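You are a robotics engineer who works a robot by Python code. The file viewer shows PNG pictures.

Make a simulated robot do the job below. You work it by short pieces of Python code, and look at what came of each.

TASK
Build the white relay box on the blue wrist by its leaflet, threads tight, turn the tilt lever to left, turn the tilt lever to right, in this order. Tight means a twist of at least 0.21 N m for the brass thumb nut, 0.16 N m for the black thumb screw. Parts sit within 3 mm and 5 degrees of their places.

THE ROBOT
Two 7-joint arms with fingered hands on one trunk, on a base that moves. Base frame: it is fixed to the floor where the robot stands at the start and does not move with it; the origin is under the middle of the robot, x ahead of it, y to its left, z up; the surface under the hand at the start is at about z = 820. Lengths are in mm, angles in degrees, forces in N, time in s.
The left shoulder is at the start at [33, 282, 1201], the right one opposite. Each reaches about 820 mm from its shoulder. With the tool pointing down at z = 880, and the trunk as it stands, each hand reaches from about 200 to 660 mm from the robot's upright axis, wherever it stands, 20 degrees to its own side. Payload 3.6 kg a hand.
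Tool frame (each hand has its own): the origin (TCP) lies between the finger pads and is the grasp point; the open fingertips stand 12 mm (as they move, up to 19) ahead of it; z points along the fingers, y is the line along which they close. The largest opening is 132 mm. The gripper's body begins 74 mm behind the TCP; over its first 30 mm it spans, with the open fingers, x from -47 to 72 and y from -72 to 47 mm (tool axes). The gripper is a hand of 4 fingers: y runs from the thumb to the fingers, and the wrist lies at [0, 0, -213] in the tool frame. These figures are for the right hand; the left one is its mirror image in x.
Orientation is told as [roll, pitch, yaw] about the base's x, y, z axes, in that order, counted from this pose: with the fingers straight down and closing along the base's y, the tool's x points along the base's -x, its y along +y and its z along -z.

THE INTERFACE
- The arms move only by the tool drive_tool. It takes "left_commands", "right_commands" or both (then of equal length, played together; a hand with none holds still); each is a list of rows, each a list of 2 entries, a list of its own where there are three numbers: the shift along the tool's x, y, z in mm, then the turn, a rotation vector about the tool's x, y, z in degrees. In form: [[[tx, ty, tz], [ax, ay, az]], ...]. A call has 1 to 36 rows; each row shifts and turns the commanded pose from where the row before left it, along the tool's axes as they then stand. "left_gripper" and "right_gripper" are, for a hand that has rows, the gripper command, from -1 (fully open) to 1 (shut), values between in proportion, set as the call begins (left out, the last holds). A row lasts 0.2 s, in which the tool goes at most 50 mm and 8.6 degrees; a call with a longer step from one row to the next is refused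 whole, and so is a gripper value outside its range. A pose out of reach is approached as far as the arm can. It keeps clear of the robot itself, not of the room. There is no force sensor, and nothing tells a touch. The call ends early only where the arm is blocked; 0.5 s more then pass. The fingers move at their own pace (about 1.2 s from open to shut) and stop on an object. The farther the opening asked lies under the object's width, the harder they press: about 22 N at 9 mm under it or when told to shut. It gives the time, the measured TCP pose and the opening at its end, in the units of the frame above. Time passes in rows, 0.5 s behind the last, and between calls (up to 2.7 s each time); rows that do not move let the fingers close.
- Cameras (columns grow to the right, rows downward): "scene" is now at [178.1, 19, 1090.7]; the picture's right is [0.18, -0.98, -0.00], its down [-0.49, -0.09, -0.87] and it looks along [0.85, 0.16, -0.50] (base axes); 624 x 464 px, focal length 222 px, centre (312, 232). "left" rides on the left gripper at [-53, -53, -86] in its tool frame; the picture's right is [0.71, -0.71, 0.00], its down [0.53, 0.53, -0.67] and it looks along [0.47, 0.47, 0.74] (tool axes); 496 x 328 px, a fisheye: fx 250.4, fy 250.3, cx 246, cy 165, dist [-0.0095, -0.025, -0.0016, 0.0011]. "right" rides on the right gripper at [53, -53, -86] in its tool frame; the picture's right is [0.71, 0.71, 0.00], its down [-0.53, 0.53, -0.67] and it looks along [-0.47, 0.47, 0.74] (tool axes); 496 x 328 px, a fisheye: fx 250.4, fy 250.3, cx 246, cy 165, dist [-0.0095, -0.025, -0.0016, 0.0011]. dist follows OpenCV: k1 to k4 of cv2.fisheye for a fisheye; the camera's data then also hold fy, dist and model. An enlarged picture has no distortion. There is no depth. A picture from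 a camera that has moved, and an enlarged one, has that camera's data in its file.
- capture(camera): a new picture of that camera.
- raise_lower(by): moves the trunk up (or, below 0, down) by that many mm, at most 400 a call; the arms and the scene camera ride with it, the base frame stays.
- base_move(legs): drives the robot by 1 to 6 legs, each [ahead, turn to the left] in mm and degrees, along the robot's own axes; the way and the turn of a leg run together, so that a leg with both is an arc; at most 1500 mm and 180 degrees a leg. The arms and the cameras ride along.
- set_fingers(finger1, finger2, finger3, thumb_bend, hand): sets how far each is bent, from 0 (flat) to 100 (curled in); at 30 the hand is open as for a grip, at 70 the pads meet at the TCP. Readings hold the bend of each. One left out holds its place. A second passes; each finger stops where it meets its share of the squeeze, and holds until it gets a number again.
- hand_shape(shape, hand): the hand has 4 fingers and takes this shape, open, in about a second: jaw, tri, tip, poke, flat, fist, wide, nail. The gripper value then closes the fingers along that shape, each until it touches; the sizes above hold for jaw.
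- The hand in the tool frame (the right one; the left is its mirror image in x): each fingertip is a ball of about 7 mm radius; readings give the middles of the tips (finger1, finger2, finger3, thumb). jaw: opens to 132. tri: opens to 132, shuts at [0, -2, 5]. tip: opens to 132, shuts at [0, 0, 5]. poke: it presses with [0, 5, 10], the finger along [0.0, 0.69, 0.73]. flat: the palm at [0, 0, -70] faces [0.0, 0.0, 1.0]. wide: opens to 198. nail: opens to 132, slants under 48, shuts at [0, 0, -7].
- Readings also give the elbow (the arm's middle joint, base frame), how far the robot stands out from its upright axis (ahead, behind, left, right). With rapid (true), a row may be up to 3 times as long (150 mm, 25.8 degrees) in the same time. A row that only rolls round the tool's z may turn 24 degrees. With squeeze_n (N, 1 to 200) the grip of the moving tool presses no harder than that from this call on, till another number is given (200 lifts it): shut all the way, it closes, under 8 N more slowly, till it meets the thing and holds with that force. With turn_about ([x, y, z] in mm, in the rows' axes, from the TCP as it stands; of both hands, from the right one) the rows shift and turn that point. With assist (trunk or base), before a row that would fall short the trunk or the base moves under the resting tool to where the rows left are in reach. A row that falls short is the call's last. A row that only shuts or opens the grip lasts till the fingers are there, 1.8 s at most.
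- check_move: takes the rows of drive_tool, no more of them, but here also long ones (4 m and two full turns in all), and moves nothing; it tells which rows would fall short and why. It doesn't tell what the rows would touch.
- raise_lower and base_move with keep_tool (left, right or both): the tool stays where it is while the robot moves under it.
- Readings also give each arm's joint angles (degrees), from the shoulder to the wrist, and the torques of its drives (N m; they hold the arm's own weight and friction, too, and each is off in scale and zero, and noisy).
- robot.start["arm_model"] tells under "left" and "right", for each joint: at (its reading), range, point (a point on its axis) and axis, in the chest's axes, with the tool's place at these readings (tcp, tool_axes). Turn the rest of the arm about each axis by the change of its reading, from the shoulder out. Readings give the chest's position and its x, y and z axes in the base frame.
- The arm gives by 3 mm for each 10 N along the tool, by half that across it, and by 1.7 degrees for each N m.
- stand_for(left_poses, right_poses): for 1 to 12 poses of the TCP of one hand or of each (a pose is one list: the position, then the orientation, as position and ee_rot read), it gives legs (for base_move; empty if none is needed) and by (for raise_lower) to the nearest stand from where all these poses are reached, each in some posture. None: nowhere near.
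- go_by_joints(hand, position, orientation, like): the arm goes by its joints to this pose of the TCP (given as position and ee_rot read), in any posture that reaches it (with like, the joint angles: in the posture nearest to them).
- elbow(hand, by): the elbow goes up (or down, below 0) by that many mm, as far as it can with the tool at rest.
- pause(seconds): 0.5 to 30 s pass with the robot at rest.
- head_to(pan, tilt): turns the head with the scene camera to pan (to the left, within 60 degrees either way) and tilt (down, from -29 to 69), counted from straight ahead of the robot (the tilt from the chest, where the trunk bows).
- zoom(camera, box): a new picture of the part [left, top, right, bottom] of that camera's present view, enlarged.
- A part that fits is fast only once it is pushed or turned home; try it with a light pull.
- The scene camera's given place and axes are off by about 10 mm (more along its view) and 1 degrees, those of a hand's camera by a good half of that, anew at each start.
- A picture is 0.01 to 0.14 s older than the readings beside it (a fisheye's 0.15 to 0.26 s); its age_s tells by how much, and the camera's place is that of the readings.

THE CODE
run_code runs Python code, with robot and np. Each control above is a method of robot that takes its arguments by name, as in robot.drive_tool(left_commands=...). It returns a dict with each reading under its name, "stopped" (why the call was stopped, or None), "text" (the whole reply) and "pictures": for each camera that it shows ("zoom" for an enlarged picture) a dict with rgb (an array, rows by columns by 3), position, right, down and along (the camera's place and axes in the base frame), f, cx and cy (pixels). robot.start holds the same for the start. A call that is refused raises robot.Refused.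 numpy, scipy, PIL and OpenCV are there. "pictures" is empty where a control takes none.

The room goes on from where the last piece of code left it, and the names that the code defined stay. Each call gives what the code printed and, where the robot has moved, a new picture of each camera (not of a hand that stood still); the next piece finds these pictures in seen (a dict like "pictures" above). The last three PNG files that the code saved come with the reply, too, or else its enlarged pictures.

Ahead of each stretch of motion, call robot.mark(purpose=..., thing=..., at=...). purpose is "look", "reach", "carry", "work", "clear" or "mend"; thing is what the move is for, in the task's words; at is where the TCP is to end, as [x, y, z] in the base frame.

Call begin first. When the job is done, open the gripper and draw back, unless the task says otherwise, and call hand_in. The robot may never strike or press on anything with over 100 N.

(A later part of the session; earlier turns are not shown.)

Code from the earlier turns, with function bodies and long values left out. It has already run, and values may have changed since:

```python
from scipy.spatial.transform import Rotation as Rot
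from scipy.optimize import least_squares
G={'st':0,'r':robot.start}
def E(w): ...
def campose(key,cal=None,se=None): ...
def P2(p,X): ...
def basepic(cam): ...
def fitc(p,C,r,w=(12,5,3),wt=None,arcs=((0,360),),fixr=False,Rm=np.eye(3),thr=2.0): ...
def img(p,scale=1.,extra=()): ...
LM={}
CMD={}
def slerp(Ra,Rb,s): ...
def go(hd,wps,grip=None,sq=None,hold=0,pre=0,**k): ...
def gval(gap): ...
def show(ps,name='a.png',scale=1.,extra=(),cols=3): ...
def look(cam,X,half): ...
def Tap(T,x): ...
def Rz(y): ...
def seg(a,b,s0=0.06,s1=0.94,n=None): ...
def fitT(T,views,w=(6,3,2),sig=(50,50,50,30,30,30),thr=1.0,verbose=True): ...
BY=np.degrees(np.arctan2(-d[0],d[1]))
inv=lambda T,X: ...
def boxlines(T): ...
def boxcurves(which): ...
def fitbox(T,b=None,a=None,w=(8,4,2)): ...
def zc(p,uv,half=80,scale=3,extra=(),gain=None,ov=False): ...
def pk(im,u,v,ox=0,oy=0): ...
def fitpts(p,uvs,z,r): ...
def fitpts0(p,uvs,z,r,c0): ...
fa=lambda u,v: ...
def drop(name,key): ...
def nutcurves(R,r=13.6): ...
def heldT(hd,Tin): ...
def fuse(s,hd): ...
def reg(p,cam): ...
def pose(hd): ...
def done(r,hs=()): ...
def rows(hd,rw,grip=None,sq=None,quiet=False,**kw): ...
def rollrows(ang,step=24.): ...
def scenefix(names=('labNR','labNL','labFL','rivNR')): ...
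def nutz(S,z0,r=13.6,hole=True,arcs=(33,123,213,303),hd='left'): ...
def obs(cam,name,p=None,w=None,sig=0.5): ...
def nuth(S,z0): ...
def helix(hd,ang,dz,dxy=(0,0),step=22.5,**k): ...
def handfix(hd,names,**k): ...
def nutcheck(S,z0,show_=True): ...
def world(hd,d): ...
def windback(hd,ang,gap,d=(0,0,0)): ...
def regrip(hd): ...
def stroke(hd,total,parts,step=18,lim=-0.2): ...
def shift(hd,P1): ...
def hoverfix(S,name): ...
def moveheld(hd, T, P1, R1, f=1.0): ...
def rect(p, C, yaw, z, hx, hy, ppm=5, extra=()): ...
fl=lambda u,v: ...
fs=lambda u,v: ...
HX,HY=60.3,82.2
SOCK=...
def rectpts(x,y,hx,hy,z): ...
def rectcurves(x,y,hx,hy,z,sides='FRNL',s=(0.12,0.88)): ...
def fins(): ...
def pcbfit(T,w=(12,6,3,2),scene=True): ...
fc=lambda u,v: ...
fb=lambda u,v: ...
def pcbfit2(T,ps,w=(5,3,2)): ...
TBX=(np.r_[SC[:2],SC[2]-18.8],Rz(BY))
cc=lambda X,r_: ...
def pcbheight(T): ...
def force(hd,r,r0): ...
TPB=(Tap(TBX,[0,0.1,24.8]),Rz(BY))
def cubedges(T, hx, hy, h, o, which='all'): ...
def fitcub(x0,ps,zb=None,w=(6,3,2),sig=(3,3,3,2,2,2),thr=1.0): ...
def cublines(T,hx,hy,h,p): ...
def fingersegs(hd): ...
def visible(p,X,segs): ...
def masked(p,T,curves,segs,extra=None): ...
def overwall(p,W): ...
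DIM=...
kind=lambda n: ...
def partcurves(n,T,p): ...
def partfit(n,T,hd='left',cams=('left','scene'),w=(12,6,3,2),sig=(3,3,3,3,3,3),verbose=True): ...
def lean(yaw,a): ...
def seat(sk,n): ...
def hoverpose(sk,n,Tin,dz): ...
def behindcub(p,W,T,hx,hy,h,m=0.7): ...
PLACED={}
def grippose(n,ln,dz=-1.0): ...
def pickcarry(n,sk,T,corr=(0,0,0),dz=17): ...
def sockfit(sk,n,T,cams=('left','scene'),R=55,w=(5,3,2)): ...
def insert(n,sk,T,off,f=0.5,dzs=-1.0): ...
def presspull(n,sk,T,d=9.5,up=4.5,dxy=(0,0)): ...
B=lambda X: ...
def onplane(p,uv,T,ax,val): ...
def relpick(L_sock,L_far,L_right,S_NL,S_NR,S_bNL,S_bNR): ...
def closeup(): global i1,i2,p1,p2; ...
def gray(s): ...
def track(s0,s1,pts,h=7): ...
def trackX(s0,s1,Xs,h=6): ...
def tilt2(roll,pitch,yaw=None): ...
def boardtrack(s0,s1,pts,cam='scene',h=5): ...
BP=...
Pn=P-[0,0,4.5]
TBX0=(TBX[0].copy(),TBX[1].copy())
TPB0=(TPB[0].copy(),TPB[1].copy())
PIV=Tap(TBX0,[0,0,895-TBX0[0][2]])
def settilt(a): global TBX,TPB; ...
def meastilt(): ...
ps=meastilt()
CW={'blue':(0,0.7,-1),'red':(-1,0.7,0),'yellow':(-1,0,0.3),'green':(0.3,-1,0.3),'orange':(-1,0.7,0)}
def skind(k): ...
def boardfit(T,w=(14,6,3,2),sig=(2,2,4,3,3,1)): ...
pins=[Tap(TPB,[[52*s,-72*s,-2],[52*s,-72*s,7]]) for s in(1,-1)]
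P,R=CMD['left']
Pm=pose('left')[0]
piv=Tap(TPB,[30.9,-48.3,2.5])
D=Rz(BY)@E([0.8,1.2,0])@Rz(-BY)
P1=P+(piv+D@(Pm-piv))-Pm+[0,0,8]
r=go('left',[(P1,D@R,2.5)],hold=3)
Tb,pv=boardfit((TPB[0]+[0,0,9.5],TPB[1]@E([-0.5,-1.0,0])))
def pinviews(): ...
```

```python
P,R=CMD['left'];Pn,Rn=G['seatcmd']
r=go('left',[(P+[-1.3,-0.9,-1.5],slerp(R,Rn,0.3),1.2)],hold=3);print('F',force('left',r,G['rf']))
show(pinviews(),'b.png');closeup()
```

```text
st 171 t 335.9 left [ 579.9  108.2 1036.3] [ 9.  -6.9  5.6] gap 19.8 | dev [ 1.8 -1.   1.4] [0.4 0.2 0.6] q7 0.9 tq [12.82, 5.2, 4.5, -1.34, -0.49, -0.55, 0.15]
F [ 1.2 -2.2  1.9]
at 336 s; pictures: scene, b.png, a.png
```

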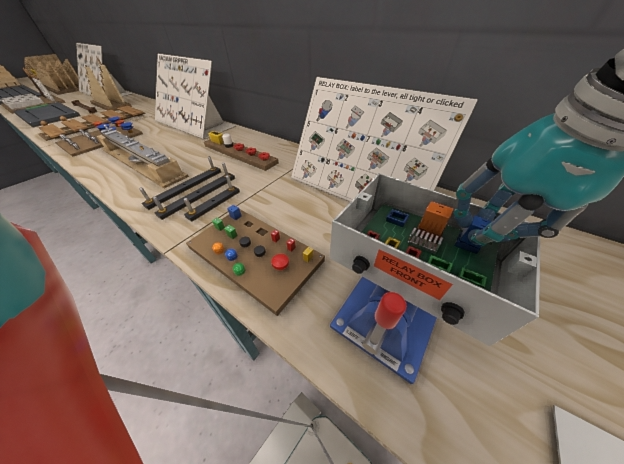

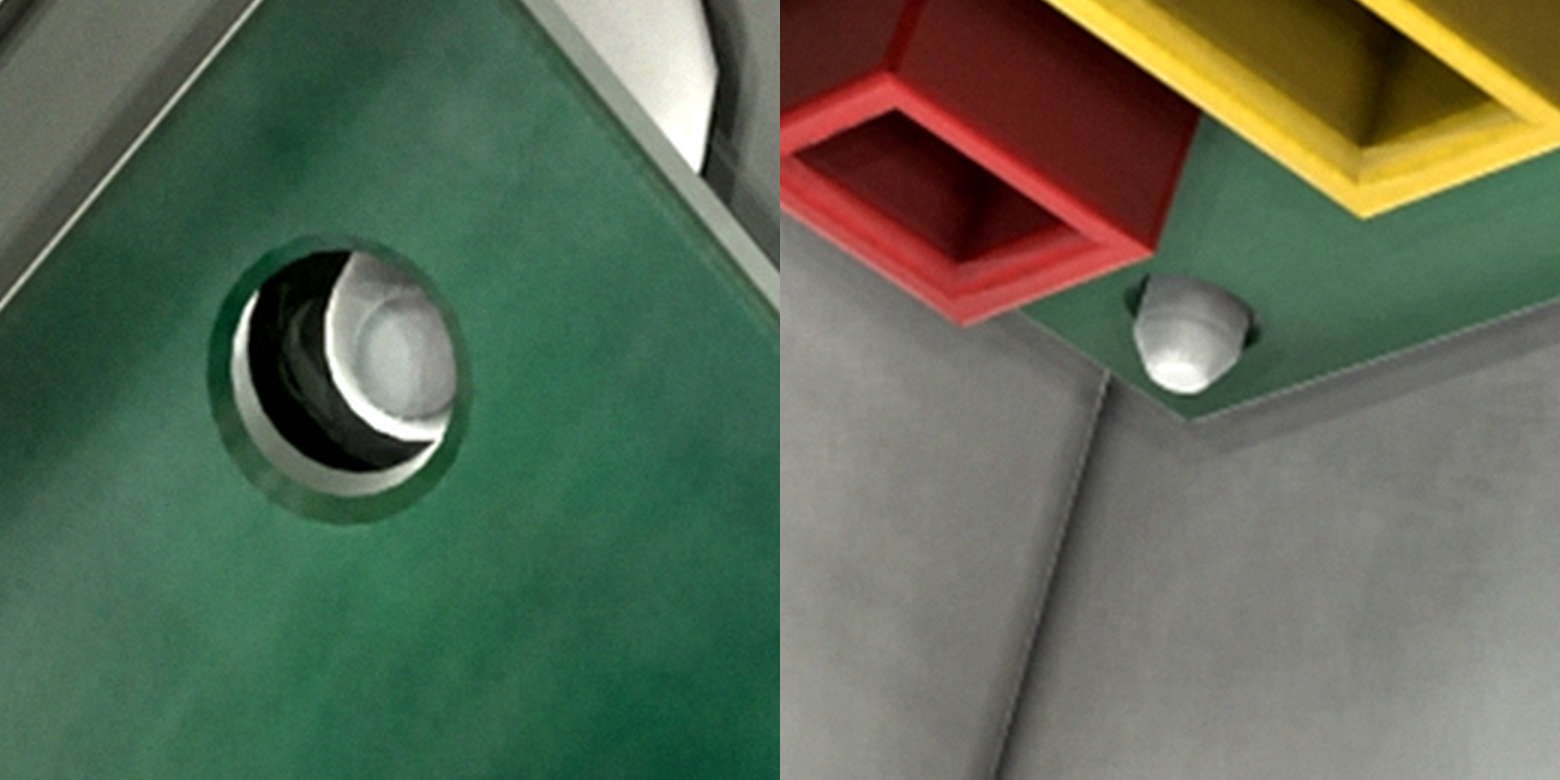

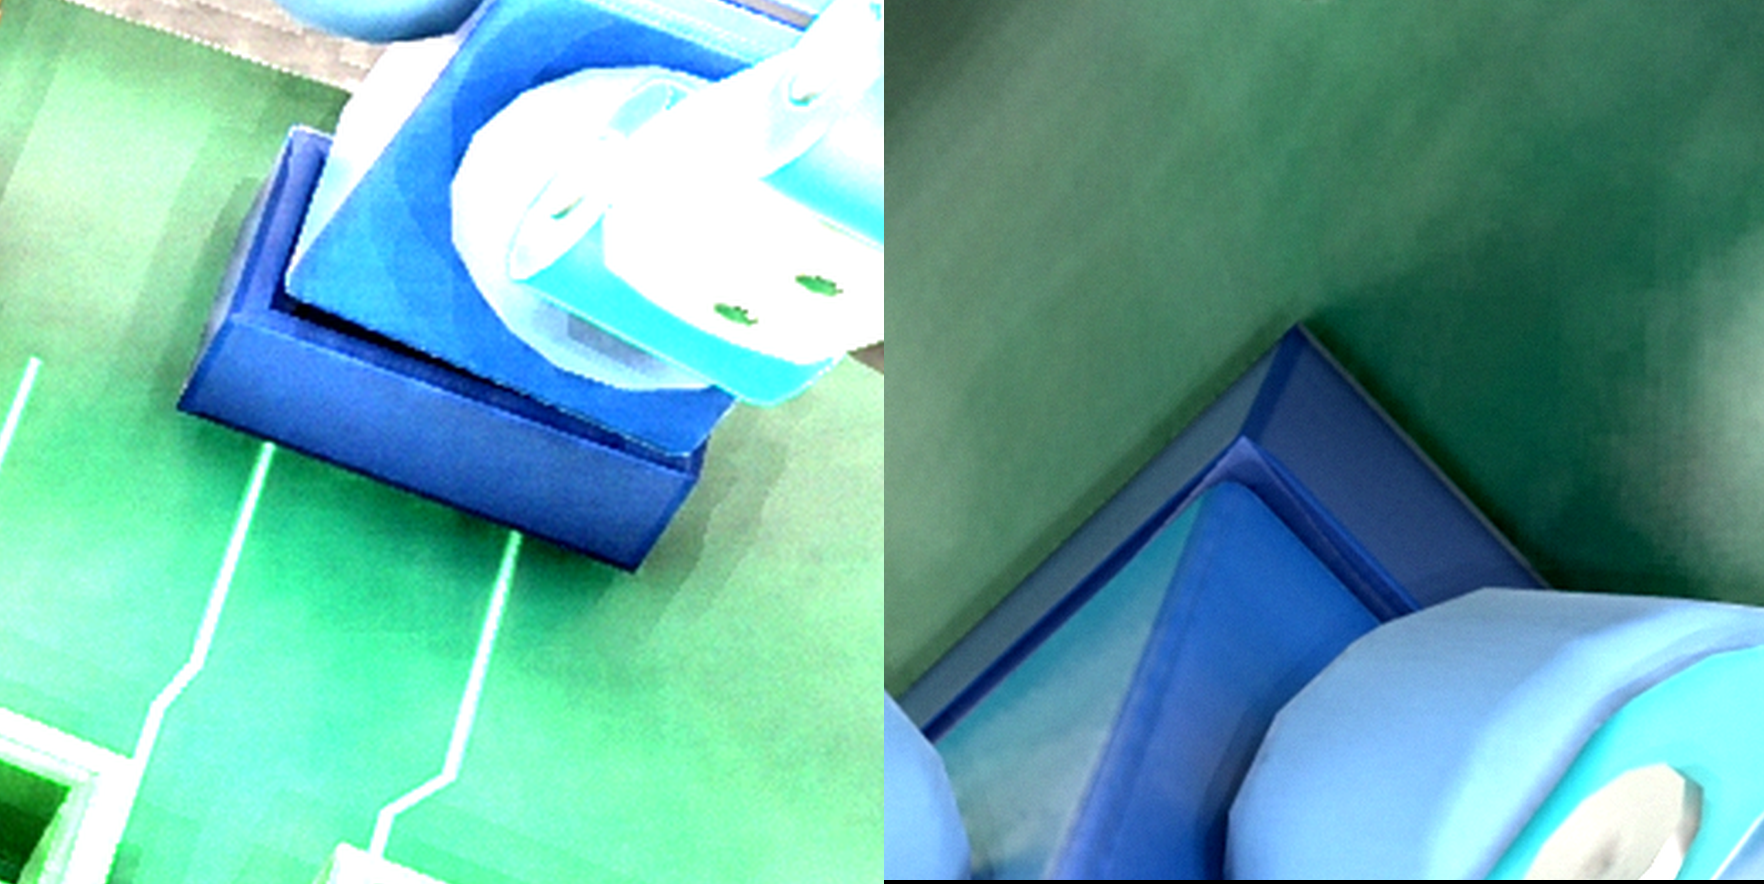

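```python
P,R=CMD['left']
r=go('left',[(P+[-0.6,-0.6,-1],R,1),(Pn+[-0.8,-0.6,-2.5],Rn,2.5)],hold=3);print('F',force('left',r,G['rf']))
basepic('scene');print(boardtrack(145,G['st'],BP))
show(pinviews(),'b.png');closeup()
```

```text
st 172 t 338.0 left [ 576.7  108.5 1028.1] [ 8.2 -8.   5.5] gap 19.5 | dev [-0.8 -1.3  3.4] [ 0.1 -0.   0.4] q7 2.9 tq [10.25, 4.53, 3.48, -0.81, -0.07, -0.41, 0.1]
F [-0.5 -1.2 -2.5]
{'blueL': 0.5, 'orange top': 0.9, 'sink': -0.7, 'yellow': 0.2, 'green2': -1.1, 'green1': -0.7}
at 338 s; pictures: scene, left, b.png, a.png
```

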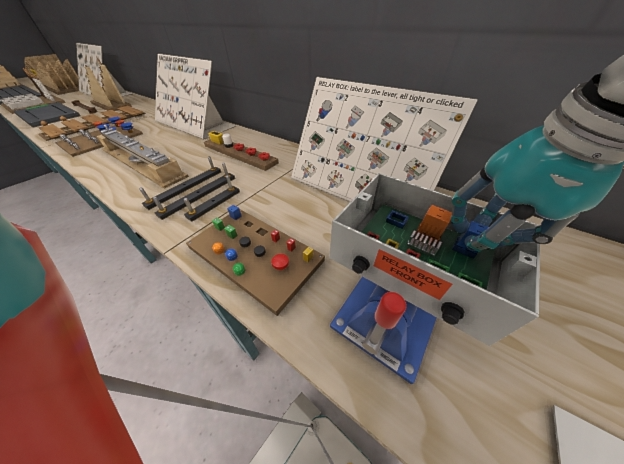

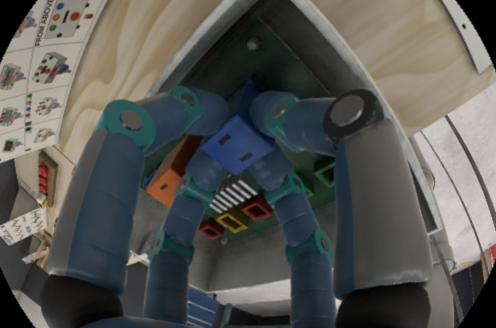

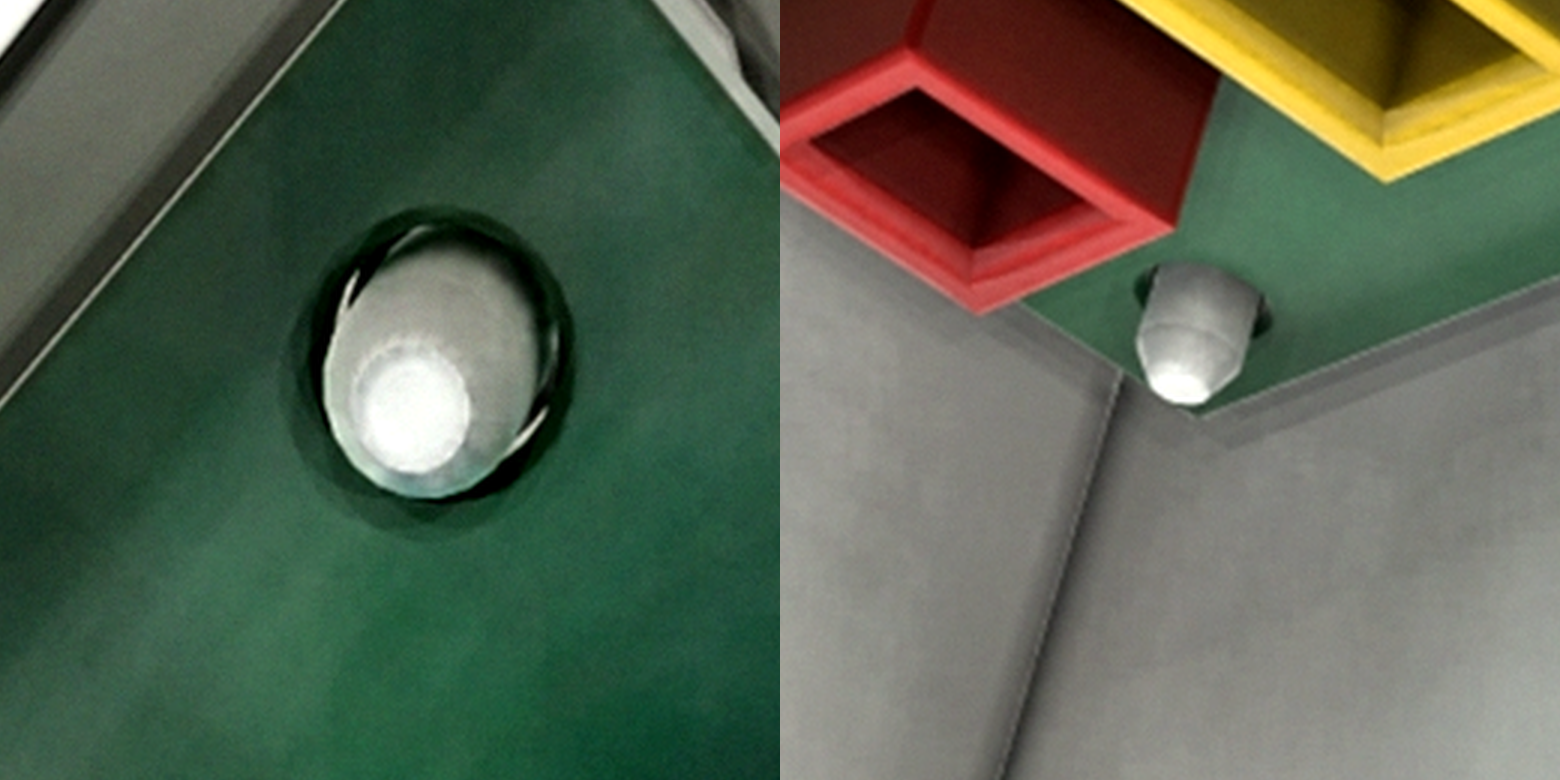

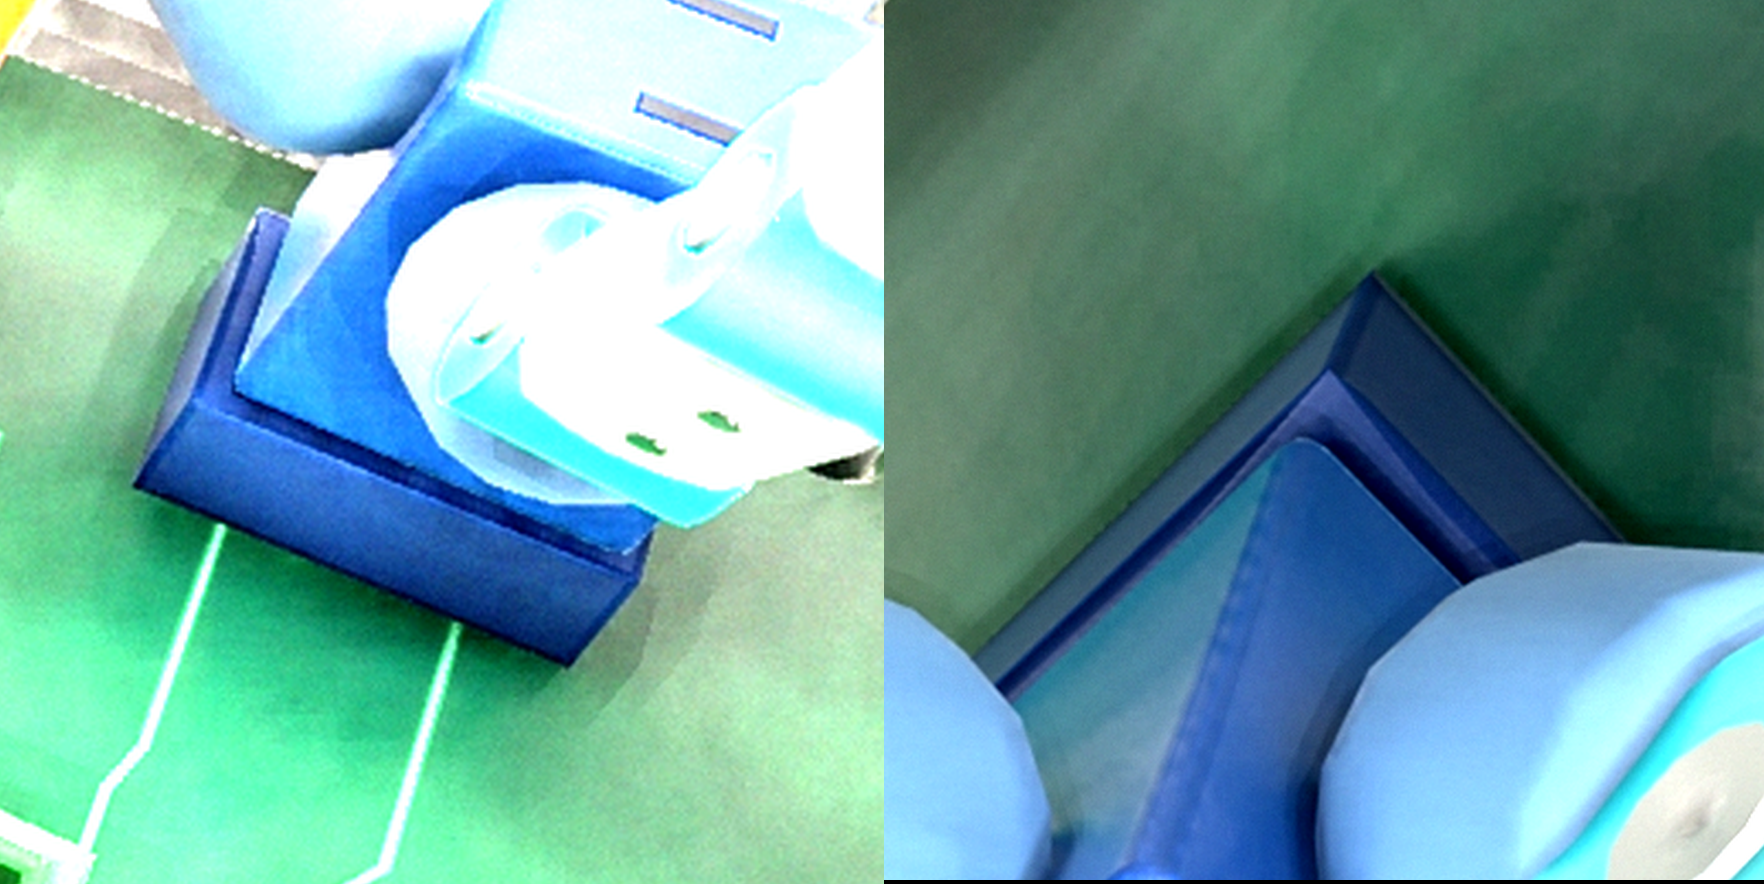

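```python
r=go('left',[(Pn+[0.4,1.2,-15],Rn,3)],hold=2);print('F',force('left',r,G['rf']))
r=go('left',[(Pn+[-0.3,0,1.0],Rn,5)],hold=3);print('F',force('left',r,G['rf']),r['left_fingertips'])
basepic('scene');print(boardtrack(145,G['st'],BP))
show(pinviews(),'b.png');closeup()
```

```text
st 173 t 339.7 left [ 577.4  106.4 1026.2] [ 8.3 -8.2  5.6] gap 20.1 | dev [-1.3 -5.2 14. ] [ 0.2 -0.3  0.5] q7 2.4 tq [4.6, 3.1, -0.15, -1.35, -0.4, -1.78, 0.15]
F [  4.4  -4.  -21.4]
st 174 t 341.4 left [ 577.8  108.1 1029.8] [ 8.2 -7.7  5.6] gap 20.1 | dev [-0.2 -2.4  1.6] [0.1 0.2 0.5] q7 2.4 tq [13.11, 7.3, 4.06, -1.85, -0.63, 0.16, 0.12]
F [1.6 1.1 3.9] [[-15.2, -0.2, 4.7], [-0.2, 14.9, 5.4], [12.2, 0.1, 3.8], [-0.6, -16.1, 4.2]]
{'blueL': 2.9, 'orange top': 2.8, 'sink': 1.3, 'yellow': 1.0, 'green2': -4.2, 'green1': -1.9}
at 341 s; pictures: scene, b.png, a.png
```

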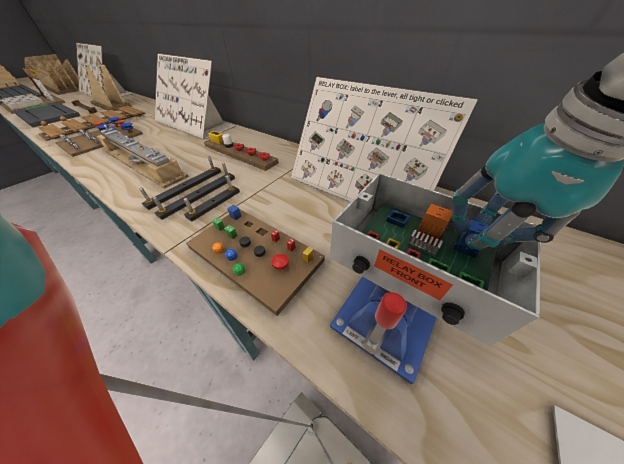

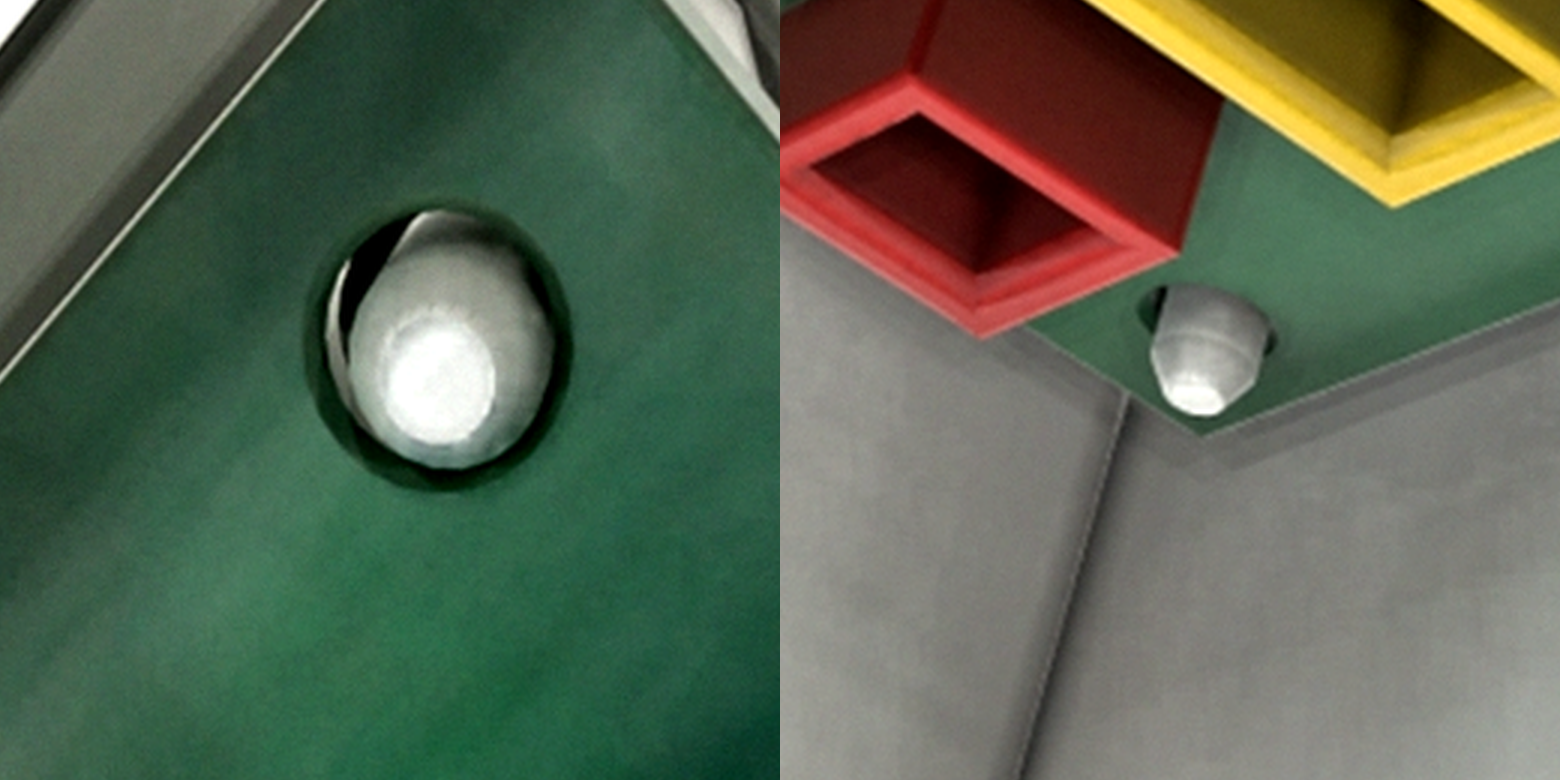

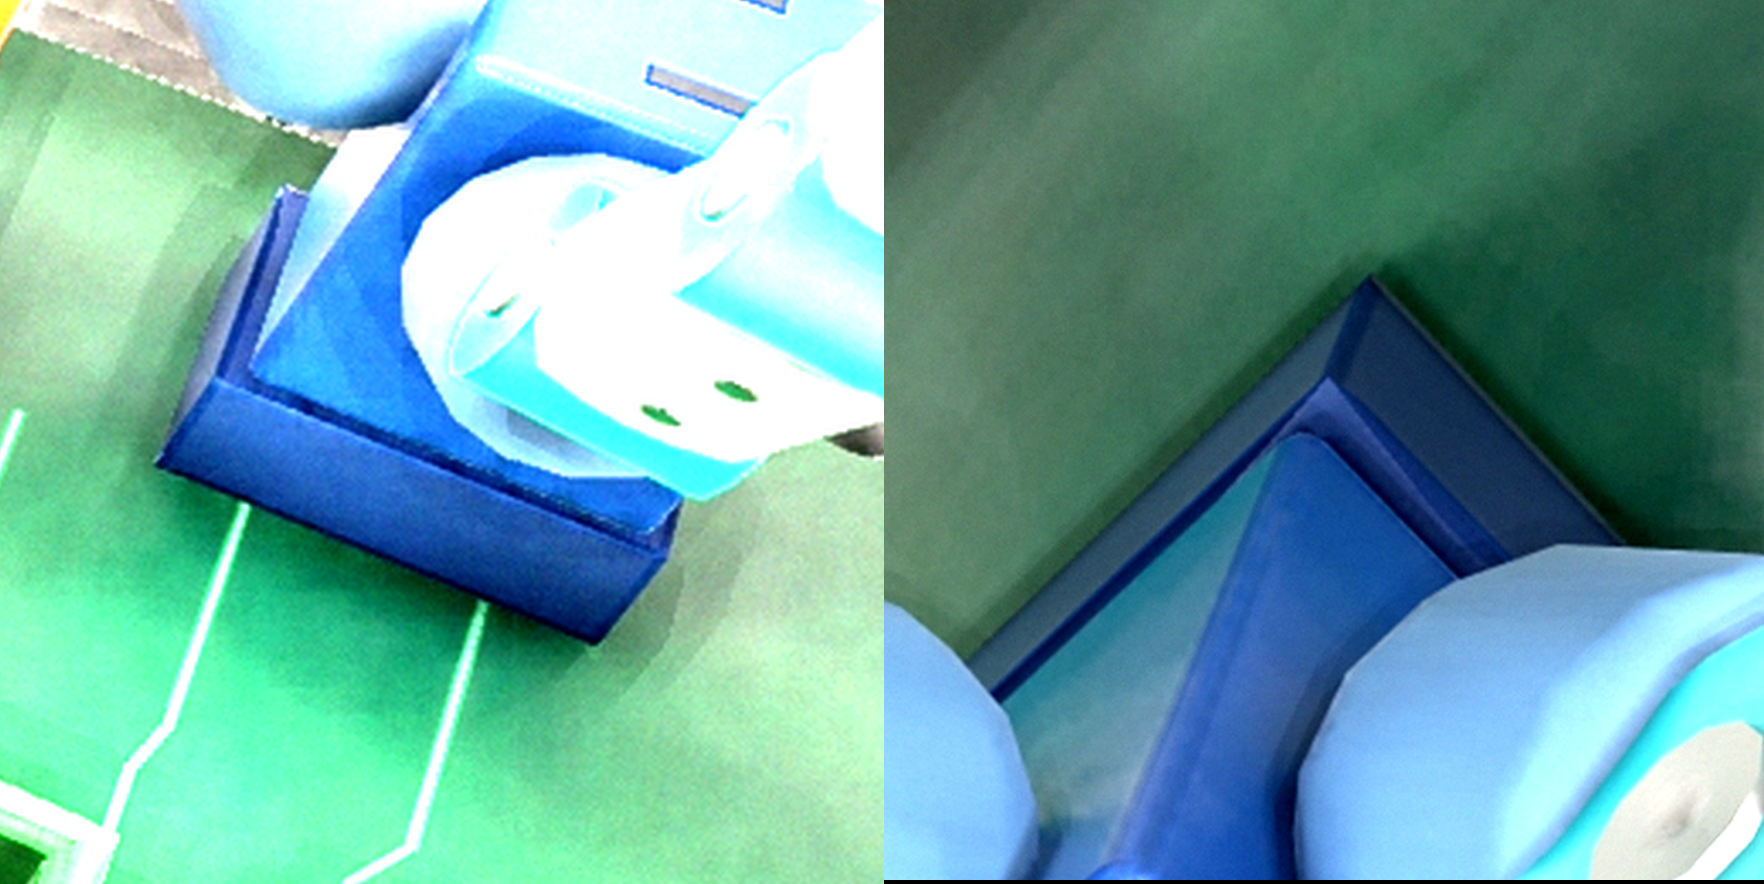

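```python
r=go('left',[(Pn+[-0.3,0,-2.5],Rn,2)])
P,R=CMD['left']
r=go('left',[(P+[0,0,3],R,3)],grip=gval(25.5),hold=1)
ps=meastilt()
top=seat('orange','orange')+[-0.4,0,-0.7];print(top)
dv=np.array([0.0,-2.0,3.0]);Rt=tilt2(-3,-5)
Pt=top+Rz(BY)@[-2.5,0.8,-4.0]-Rt@[0,0,5.]-dv
P,R=CMD['left']
r=go('left',[(P+[-1,0,22],R,10),(Pt+[0,-3,20],Rt,14),(Pt+[0,0,13],Rt,7)],w=5,rnd=0.6,grip=gval(25.5))
r=go('left',[(Pt+[0,0,12],Rt,1),(Pt,Rt,5)],grip=gval(31.5),hold=3);print('F',force('left',r,G['rf']),r['left_fingertips'])
n='orange';sk='orange'
T,ps=partfit(n,(top,Rz(BY)));print('err',T[0]-seat(sk,n))
show(ps,'b.png',1.3)
```

```text
st 175 t 342.1 left [ 577.7  107.2 1028.5] [ 8.1 -7.7  5.6] gap 20.1 | dev [-0.3 -3.2  3.8] [-0.   0.2  0.5] q7 2.4 tq [11.18, 6.37, 3.03, -2.07, -0.58, 0.49, 0.13]
st 176 t 343.0 left [ 576.7  109.7 1029.4] [ 8.2 -7.8  5.6] gap 24.1 | dev [-1.3 -0.7  1.7] [0.2 0.2 0.5] q7 2.6 tq [11.92, 6.41, 3.74, -0.79, -0.29, 0.1, 0.15]
lugL 0.87 [-0.1 -0.4] 1.0
lugR 0.88 [ 1.5 -1.3] 0.97
[ 573.18  155.35 1032.24]
st 177 t 345.0 left [ 570.2  155.8 1045.2] [-2.8 -4.8  6.8] gap 25.7 | dev [ 0.1 -2.2  2. ] [0.2 0.2 0.2] q7 0.3 tq [11.69, 4.67, 4.11, -0.9, -0.17, -0.09, 0.11]
st 178 t 347.0 left [ 569.1  157.2 1033.4] [-2.8 -4.9  6.7] gap 31.9 | dev [-1.1 -0.9  3.2] [0.2 0.1 0.2] q7 0.9 tq [11.14, 4.9, 3.67, -0.3, -0.21, -0.28, 0.09]
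F [-0.8 -0.9 -0. ] [[-21.5, 0.3, 4.8], [0.5, 22.3, 4.8], [22.9, -0.8, 5.2], [0.0, -21.7, 4.5]]
orange pose [ 572.51  156.59 1032.87    2.19   -0.69    6.42] in tool [-3.29 -0.94  0.87 -4.98  4.22  0.07]
err [-1.07  1.24 -0.07]
at 347 s; pictures: scene, left, b.png
```

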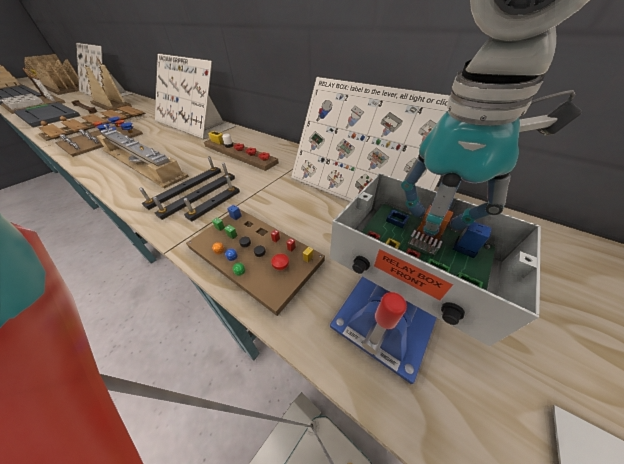

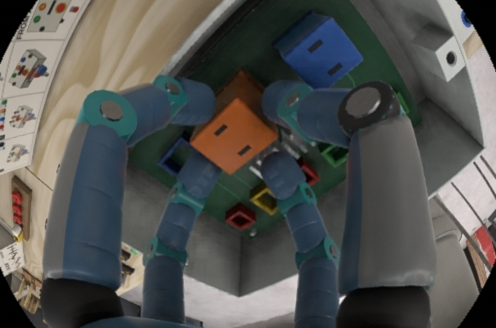

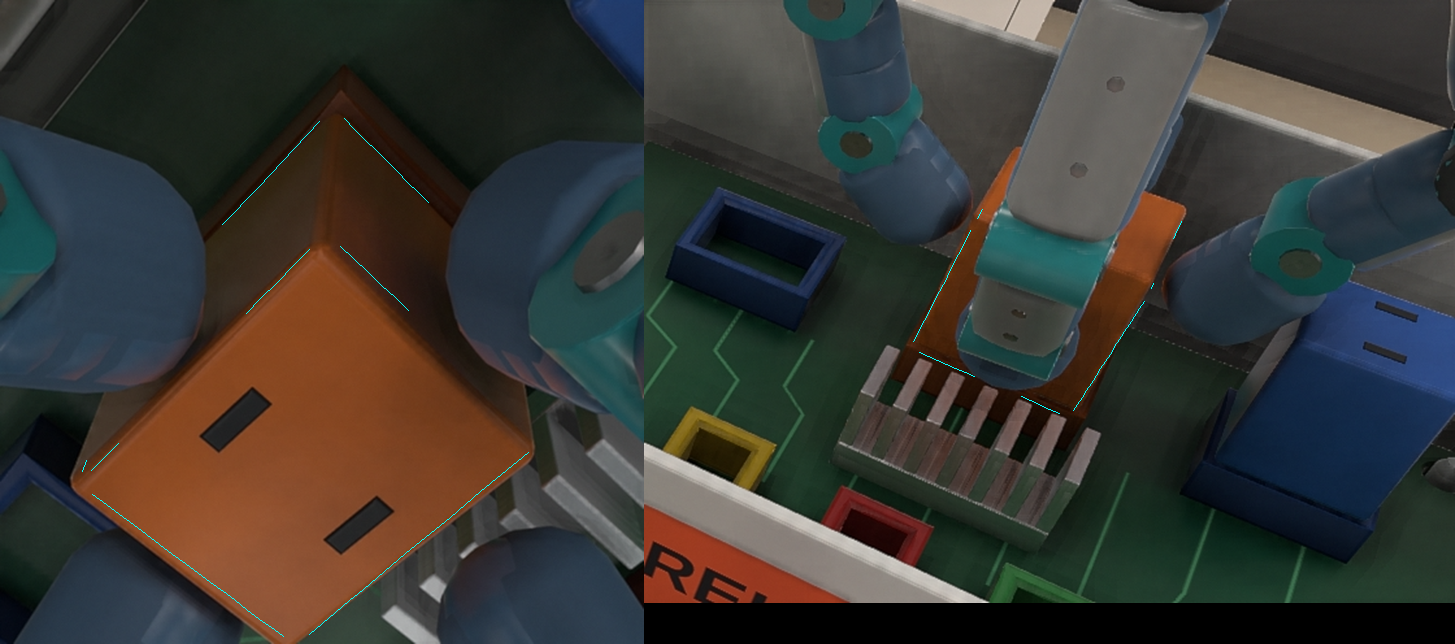

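```python
G['rf']=G['r'];P,R=CMD['left']
r=go('left',[(P+[1.0,0,0],R,1),(P+[2.6,0,-1.0],R,1)],ease=False,grip=1,hold=1);print('F',force('left',r,G['rf']),r['left_fingertips'])
G['seatcmd']=CMD['left'];G['seatpose']=pose('left')
def rotcmd(piv,roll,pitch,yaw=0,d=(0,0,0)):
    P,R=CMD['left'];Pm=pose('left')[0];D=Rz(BY)@E([roll,pitch,yaw])@Rz(-BY);return P+(piv+D@(Pm-piv))-Pm+Rz(BY)@np.array(d,float),D@R
P1,R1=rotcmd(Tap(TPB,[30.9,-0.9,0]),0,2.0,d=(0,0,7))
r=go('left',[(P1,R1,2.5)],hold=3);print('F',force('left',r,G['rf']))
show(pinviews(),'b.png')
BP2={'blueL':Tap(TPB,[30.9,47.5,7]),'blueR':Tap(TPB,[30.9,-48.3,38])}
Tb,pv=boardfit((TPB[0]+[0,0,4.5],TPB[1]@E([0,-3,0])),w=(24,12,6,3,2),sig=(2,2,5,4,4,1));show(pv,'a.png',1.0,cols=3)
```

```text
st 179 t 348.3 left [ 569.9  155.8 1033.4] [-2.8 -4.7  6.7] gap 23.8 | dev [-2.8 -2.3  4.2] [0.2 0.3 0.2] q7 0.1 tq [11.08, 5.37, 3.52, -1.73, -0.73, -0.42, 0.07]
F [ 3.4 -0.5 -2.5] [[-19.8, 0.0, 4.5], [-0.3, 20.9, 5.9], [14.3, -0.2, 6.3], [0.7, -21.3, 4.7]]
st 180 t 349.8 left [ 571.7  157.  1035.2] [-2.7 -2.3  7. ] gap 21.5 | dev [-2.4 -1.2 -1.1] [0.2 0.7 0.5] q7 -3.0 tq [14.97, 7.63, 5.86, -2.67, -0.95, -0.41, 0.07]
F [4.5 1.  7.2]
Traceback (most recent call last):
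  File "code171", line 8, in <module>
    show(pinviews(),'b.png')
         ~~~~~~~~^^
  File "code166", line 9, in pinviews
    X=Tap(TPB,[52*s,-72*s,6]);p=look('left',X,9);out.append(zc(p,P2(p,X),130,3.0,gain=(1,99.5)))
                                ~~~~^^^^^^^^^^^^
  File "code25", line 7, in look
    if not(0<u0[0]<W and 0<u0[1]<H): raise ValueError('out of view')
                                     ^^^^^^^^^^^^^^^^^^^^^^^^^^^^^^^
ValueError: out of view
at 350 s; pictures: scene, left
```

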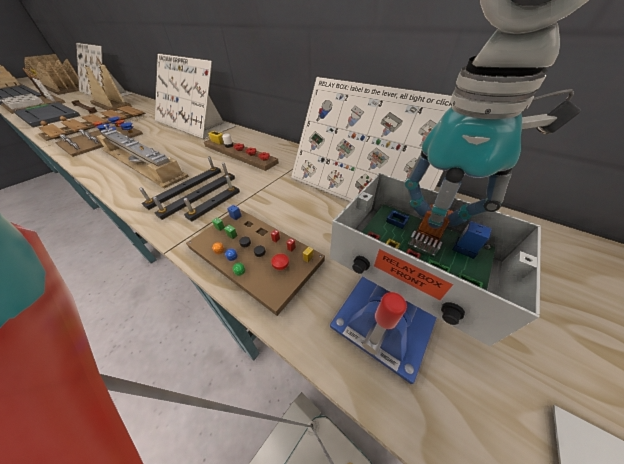

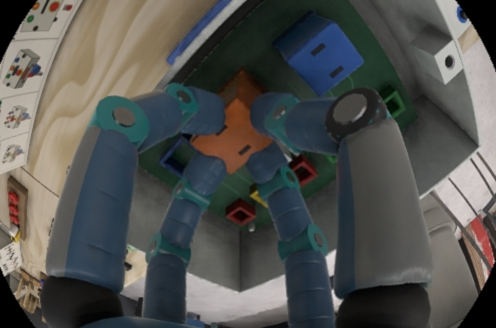

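```python
basepic('scene')
BP={'blueL':Tap(TPB,[30.9,47.5,7]),'blueR top':Tap(TPB,[30.9,-48.3,38]),'blueR sock':Tap(TPB,[20,-48.3,5]),'sink':Tap(TPB,[-8,-14,10]),'yellow':Tap(TPB,[-20,33.5,9])}
print(boardtrack(178,G['st'],BP));print(G['r']['left_fingertips'],G['r']['left_bend'])
T,ps=partfit(n,T);print('err',T[0]-seat(sk,n))
X=Tap(TPB,[-52,72,5]);p=look('left',X,9);X2=Tap(TPB,[52,-72,5]);p3=look('scene',X2,9);X3=Tap(TBX,[66,0,72]);p4=look('left',X3,25)
show([img(q,1.2) for q in ps]+[zc(p,P2(p,X),100,3.0,gain=(1,99.5)),zc(p3,P2(p3,X2),60,5.0,gain=(1,99.5)),img(p4,1.2,extra=[Tap(TBX,seg([66,-40,72],[66,40,72])[0])])],'b.png')
```

```text
{'blueL': -1.6, 'blueR top': -1.1, 'blueR sock': -1.1, 'sink': -1.6, 'yellow': -0.8}
[[-16.3, -0.3, 3.3], [0.2, 16.6, 4.4], [10.7, -0.4, 6.2], [0.0, -16.6, 4.1]] [65.0, 65.0, 67.0, 63.0]
orange pose [ 573.34  156.75 1034.86    0.7    -1.4     6.39] in tool [-1.53 -0.46  0.46 -3.37  0.91  0.62]
err [-0.24  1.4   1.92]
shrunk
at 350 s; pictures: b.png
```

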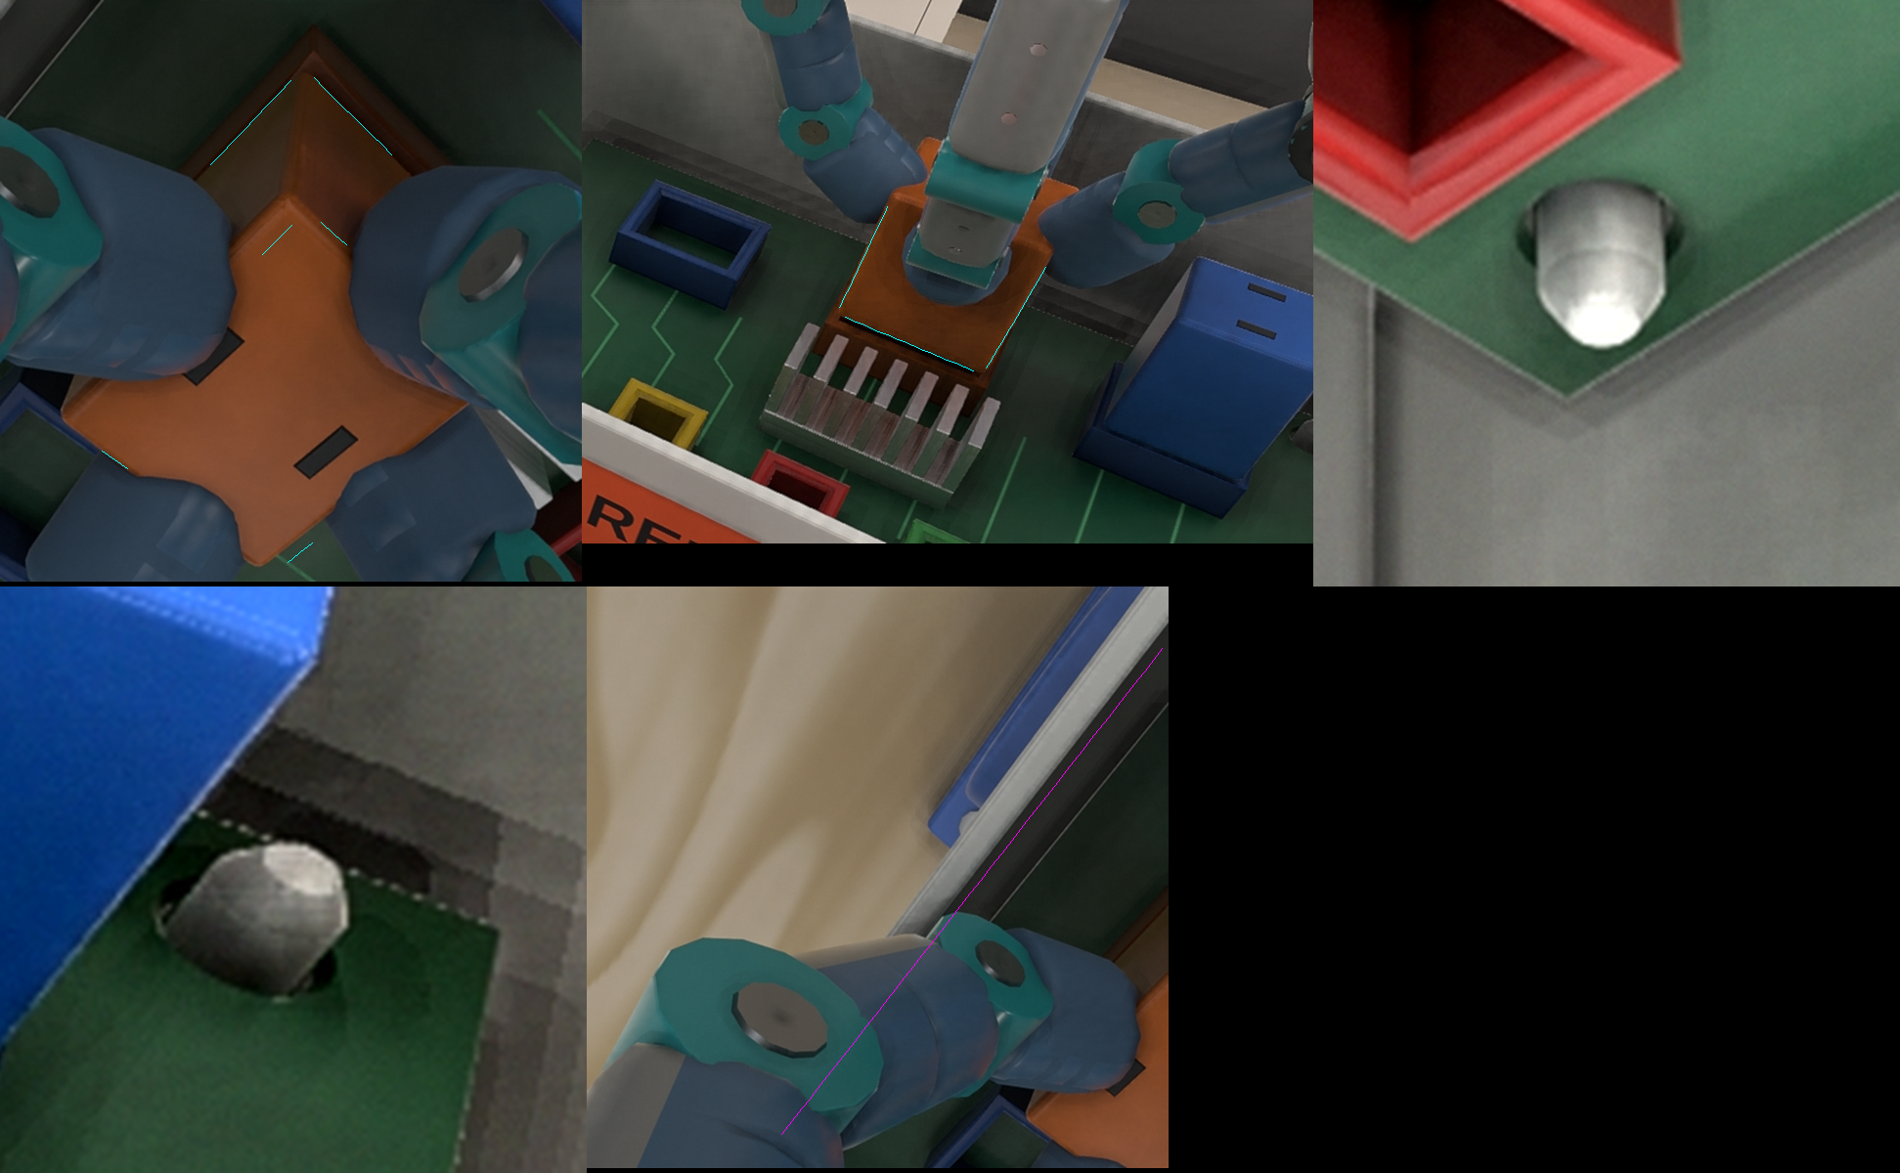

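```python
sref=G['st']
P1,R1=rotcmd(Tap(TPB,[30.9,-0.9,35]),0,-1.5,d=(-2.4,0,-1.0))
r=go('left',[(P1,R1,1.5)],hold=3);print('F',force('left',r,G['rf']))
basepic('scene');print(boardtrack(sref,G['st'],BP),boardtrack(178,G['st'],BP))
def pinviews():
    X=Tap(TPB,[-52,72,5]);p=look('left',X,9);X2=Tap(TPB,[52,-72,5]);p3=look('scene',X2,9)
    return [zc(p,P2(p,X),100,3.0,gain=(1,99.5)),zc(p3,P2(p3,X2),60,5.0,gain=(1,99.5))]
show(pinviews()+[img(look('scene',Tap(TPB,[25,0,15]),27),1.1)],'b.png')
```

```text
st 181 t 351.3 left [ 570.3  156.1 1035.8] [-2.6 -3.9  7. ] gap 21.5 | dev [-1.3 -1.9  0.5] [0.3 0.6 0.5] q7 -0.5 tq [14.48, 8.01, 5.16, -2.18, -0.78, 0.14, 0.11]
F [2.8 3.  7.8]
{'blueL': -0.0, 'blueR top': 0.2, 'blueR sock': 1.4, 'sink': 0.5, 'yellow': 0.5} {'blueL': -1.3, 'blueR top': -0.8, 'blueR sock': -1.3, 'sink': -1.4, 'yellow': -0.1}
at 351 s; pictures: scene, b.png
```

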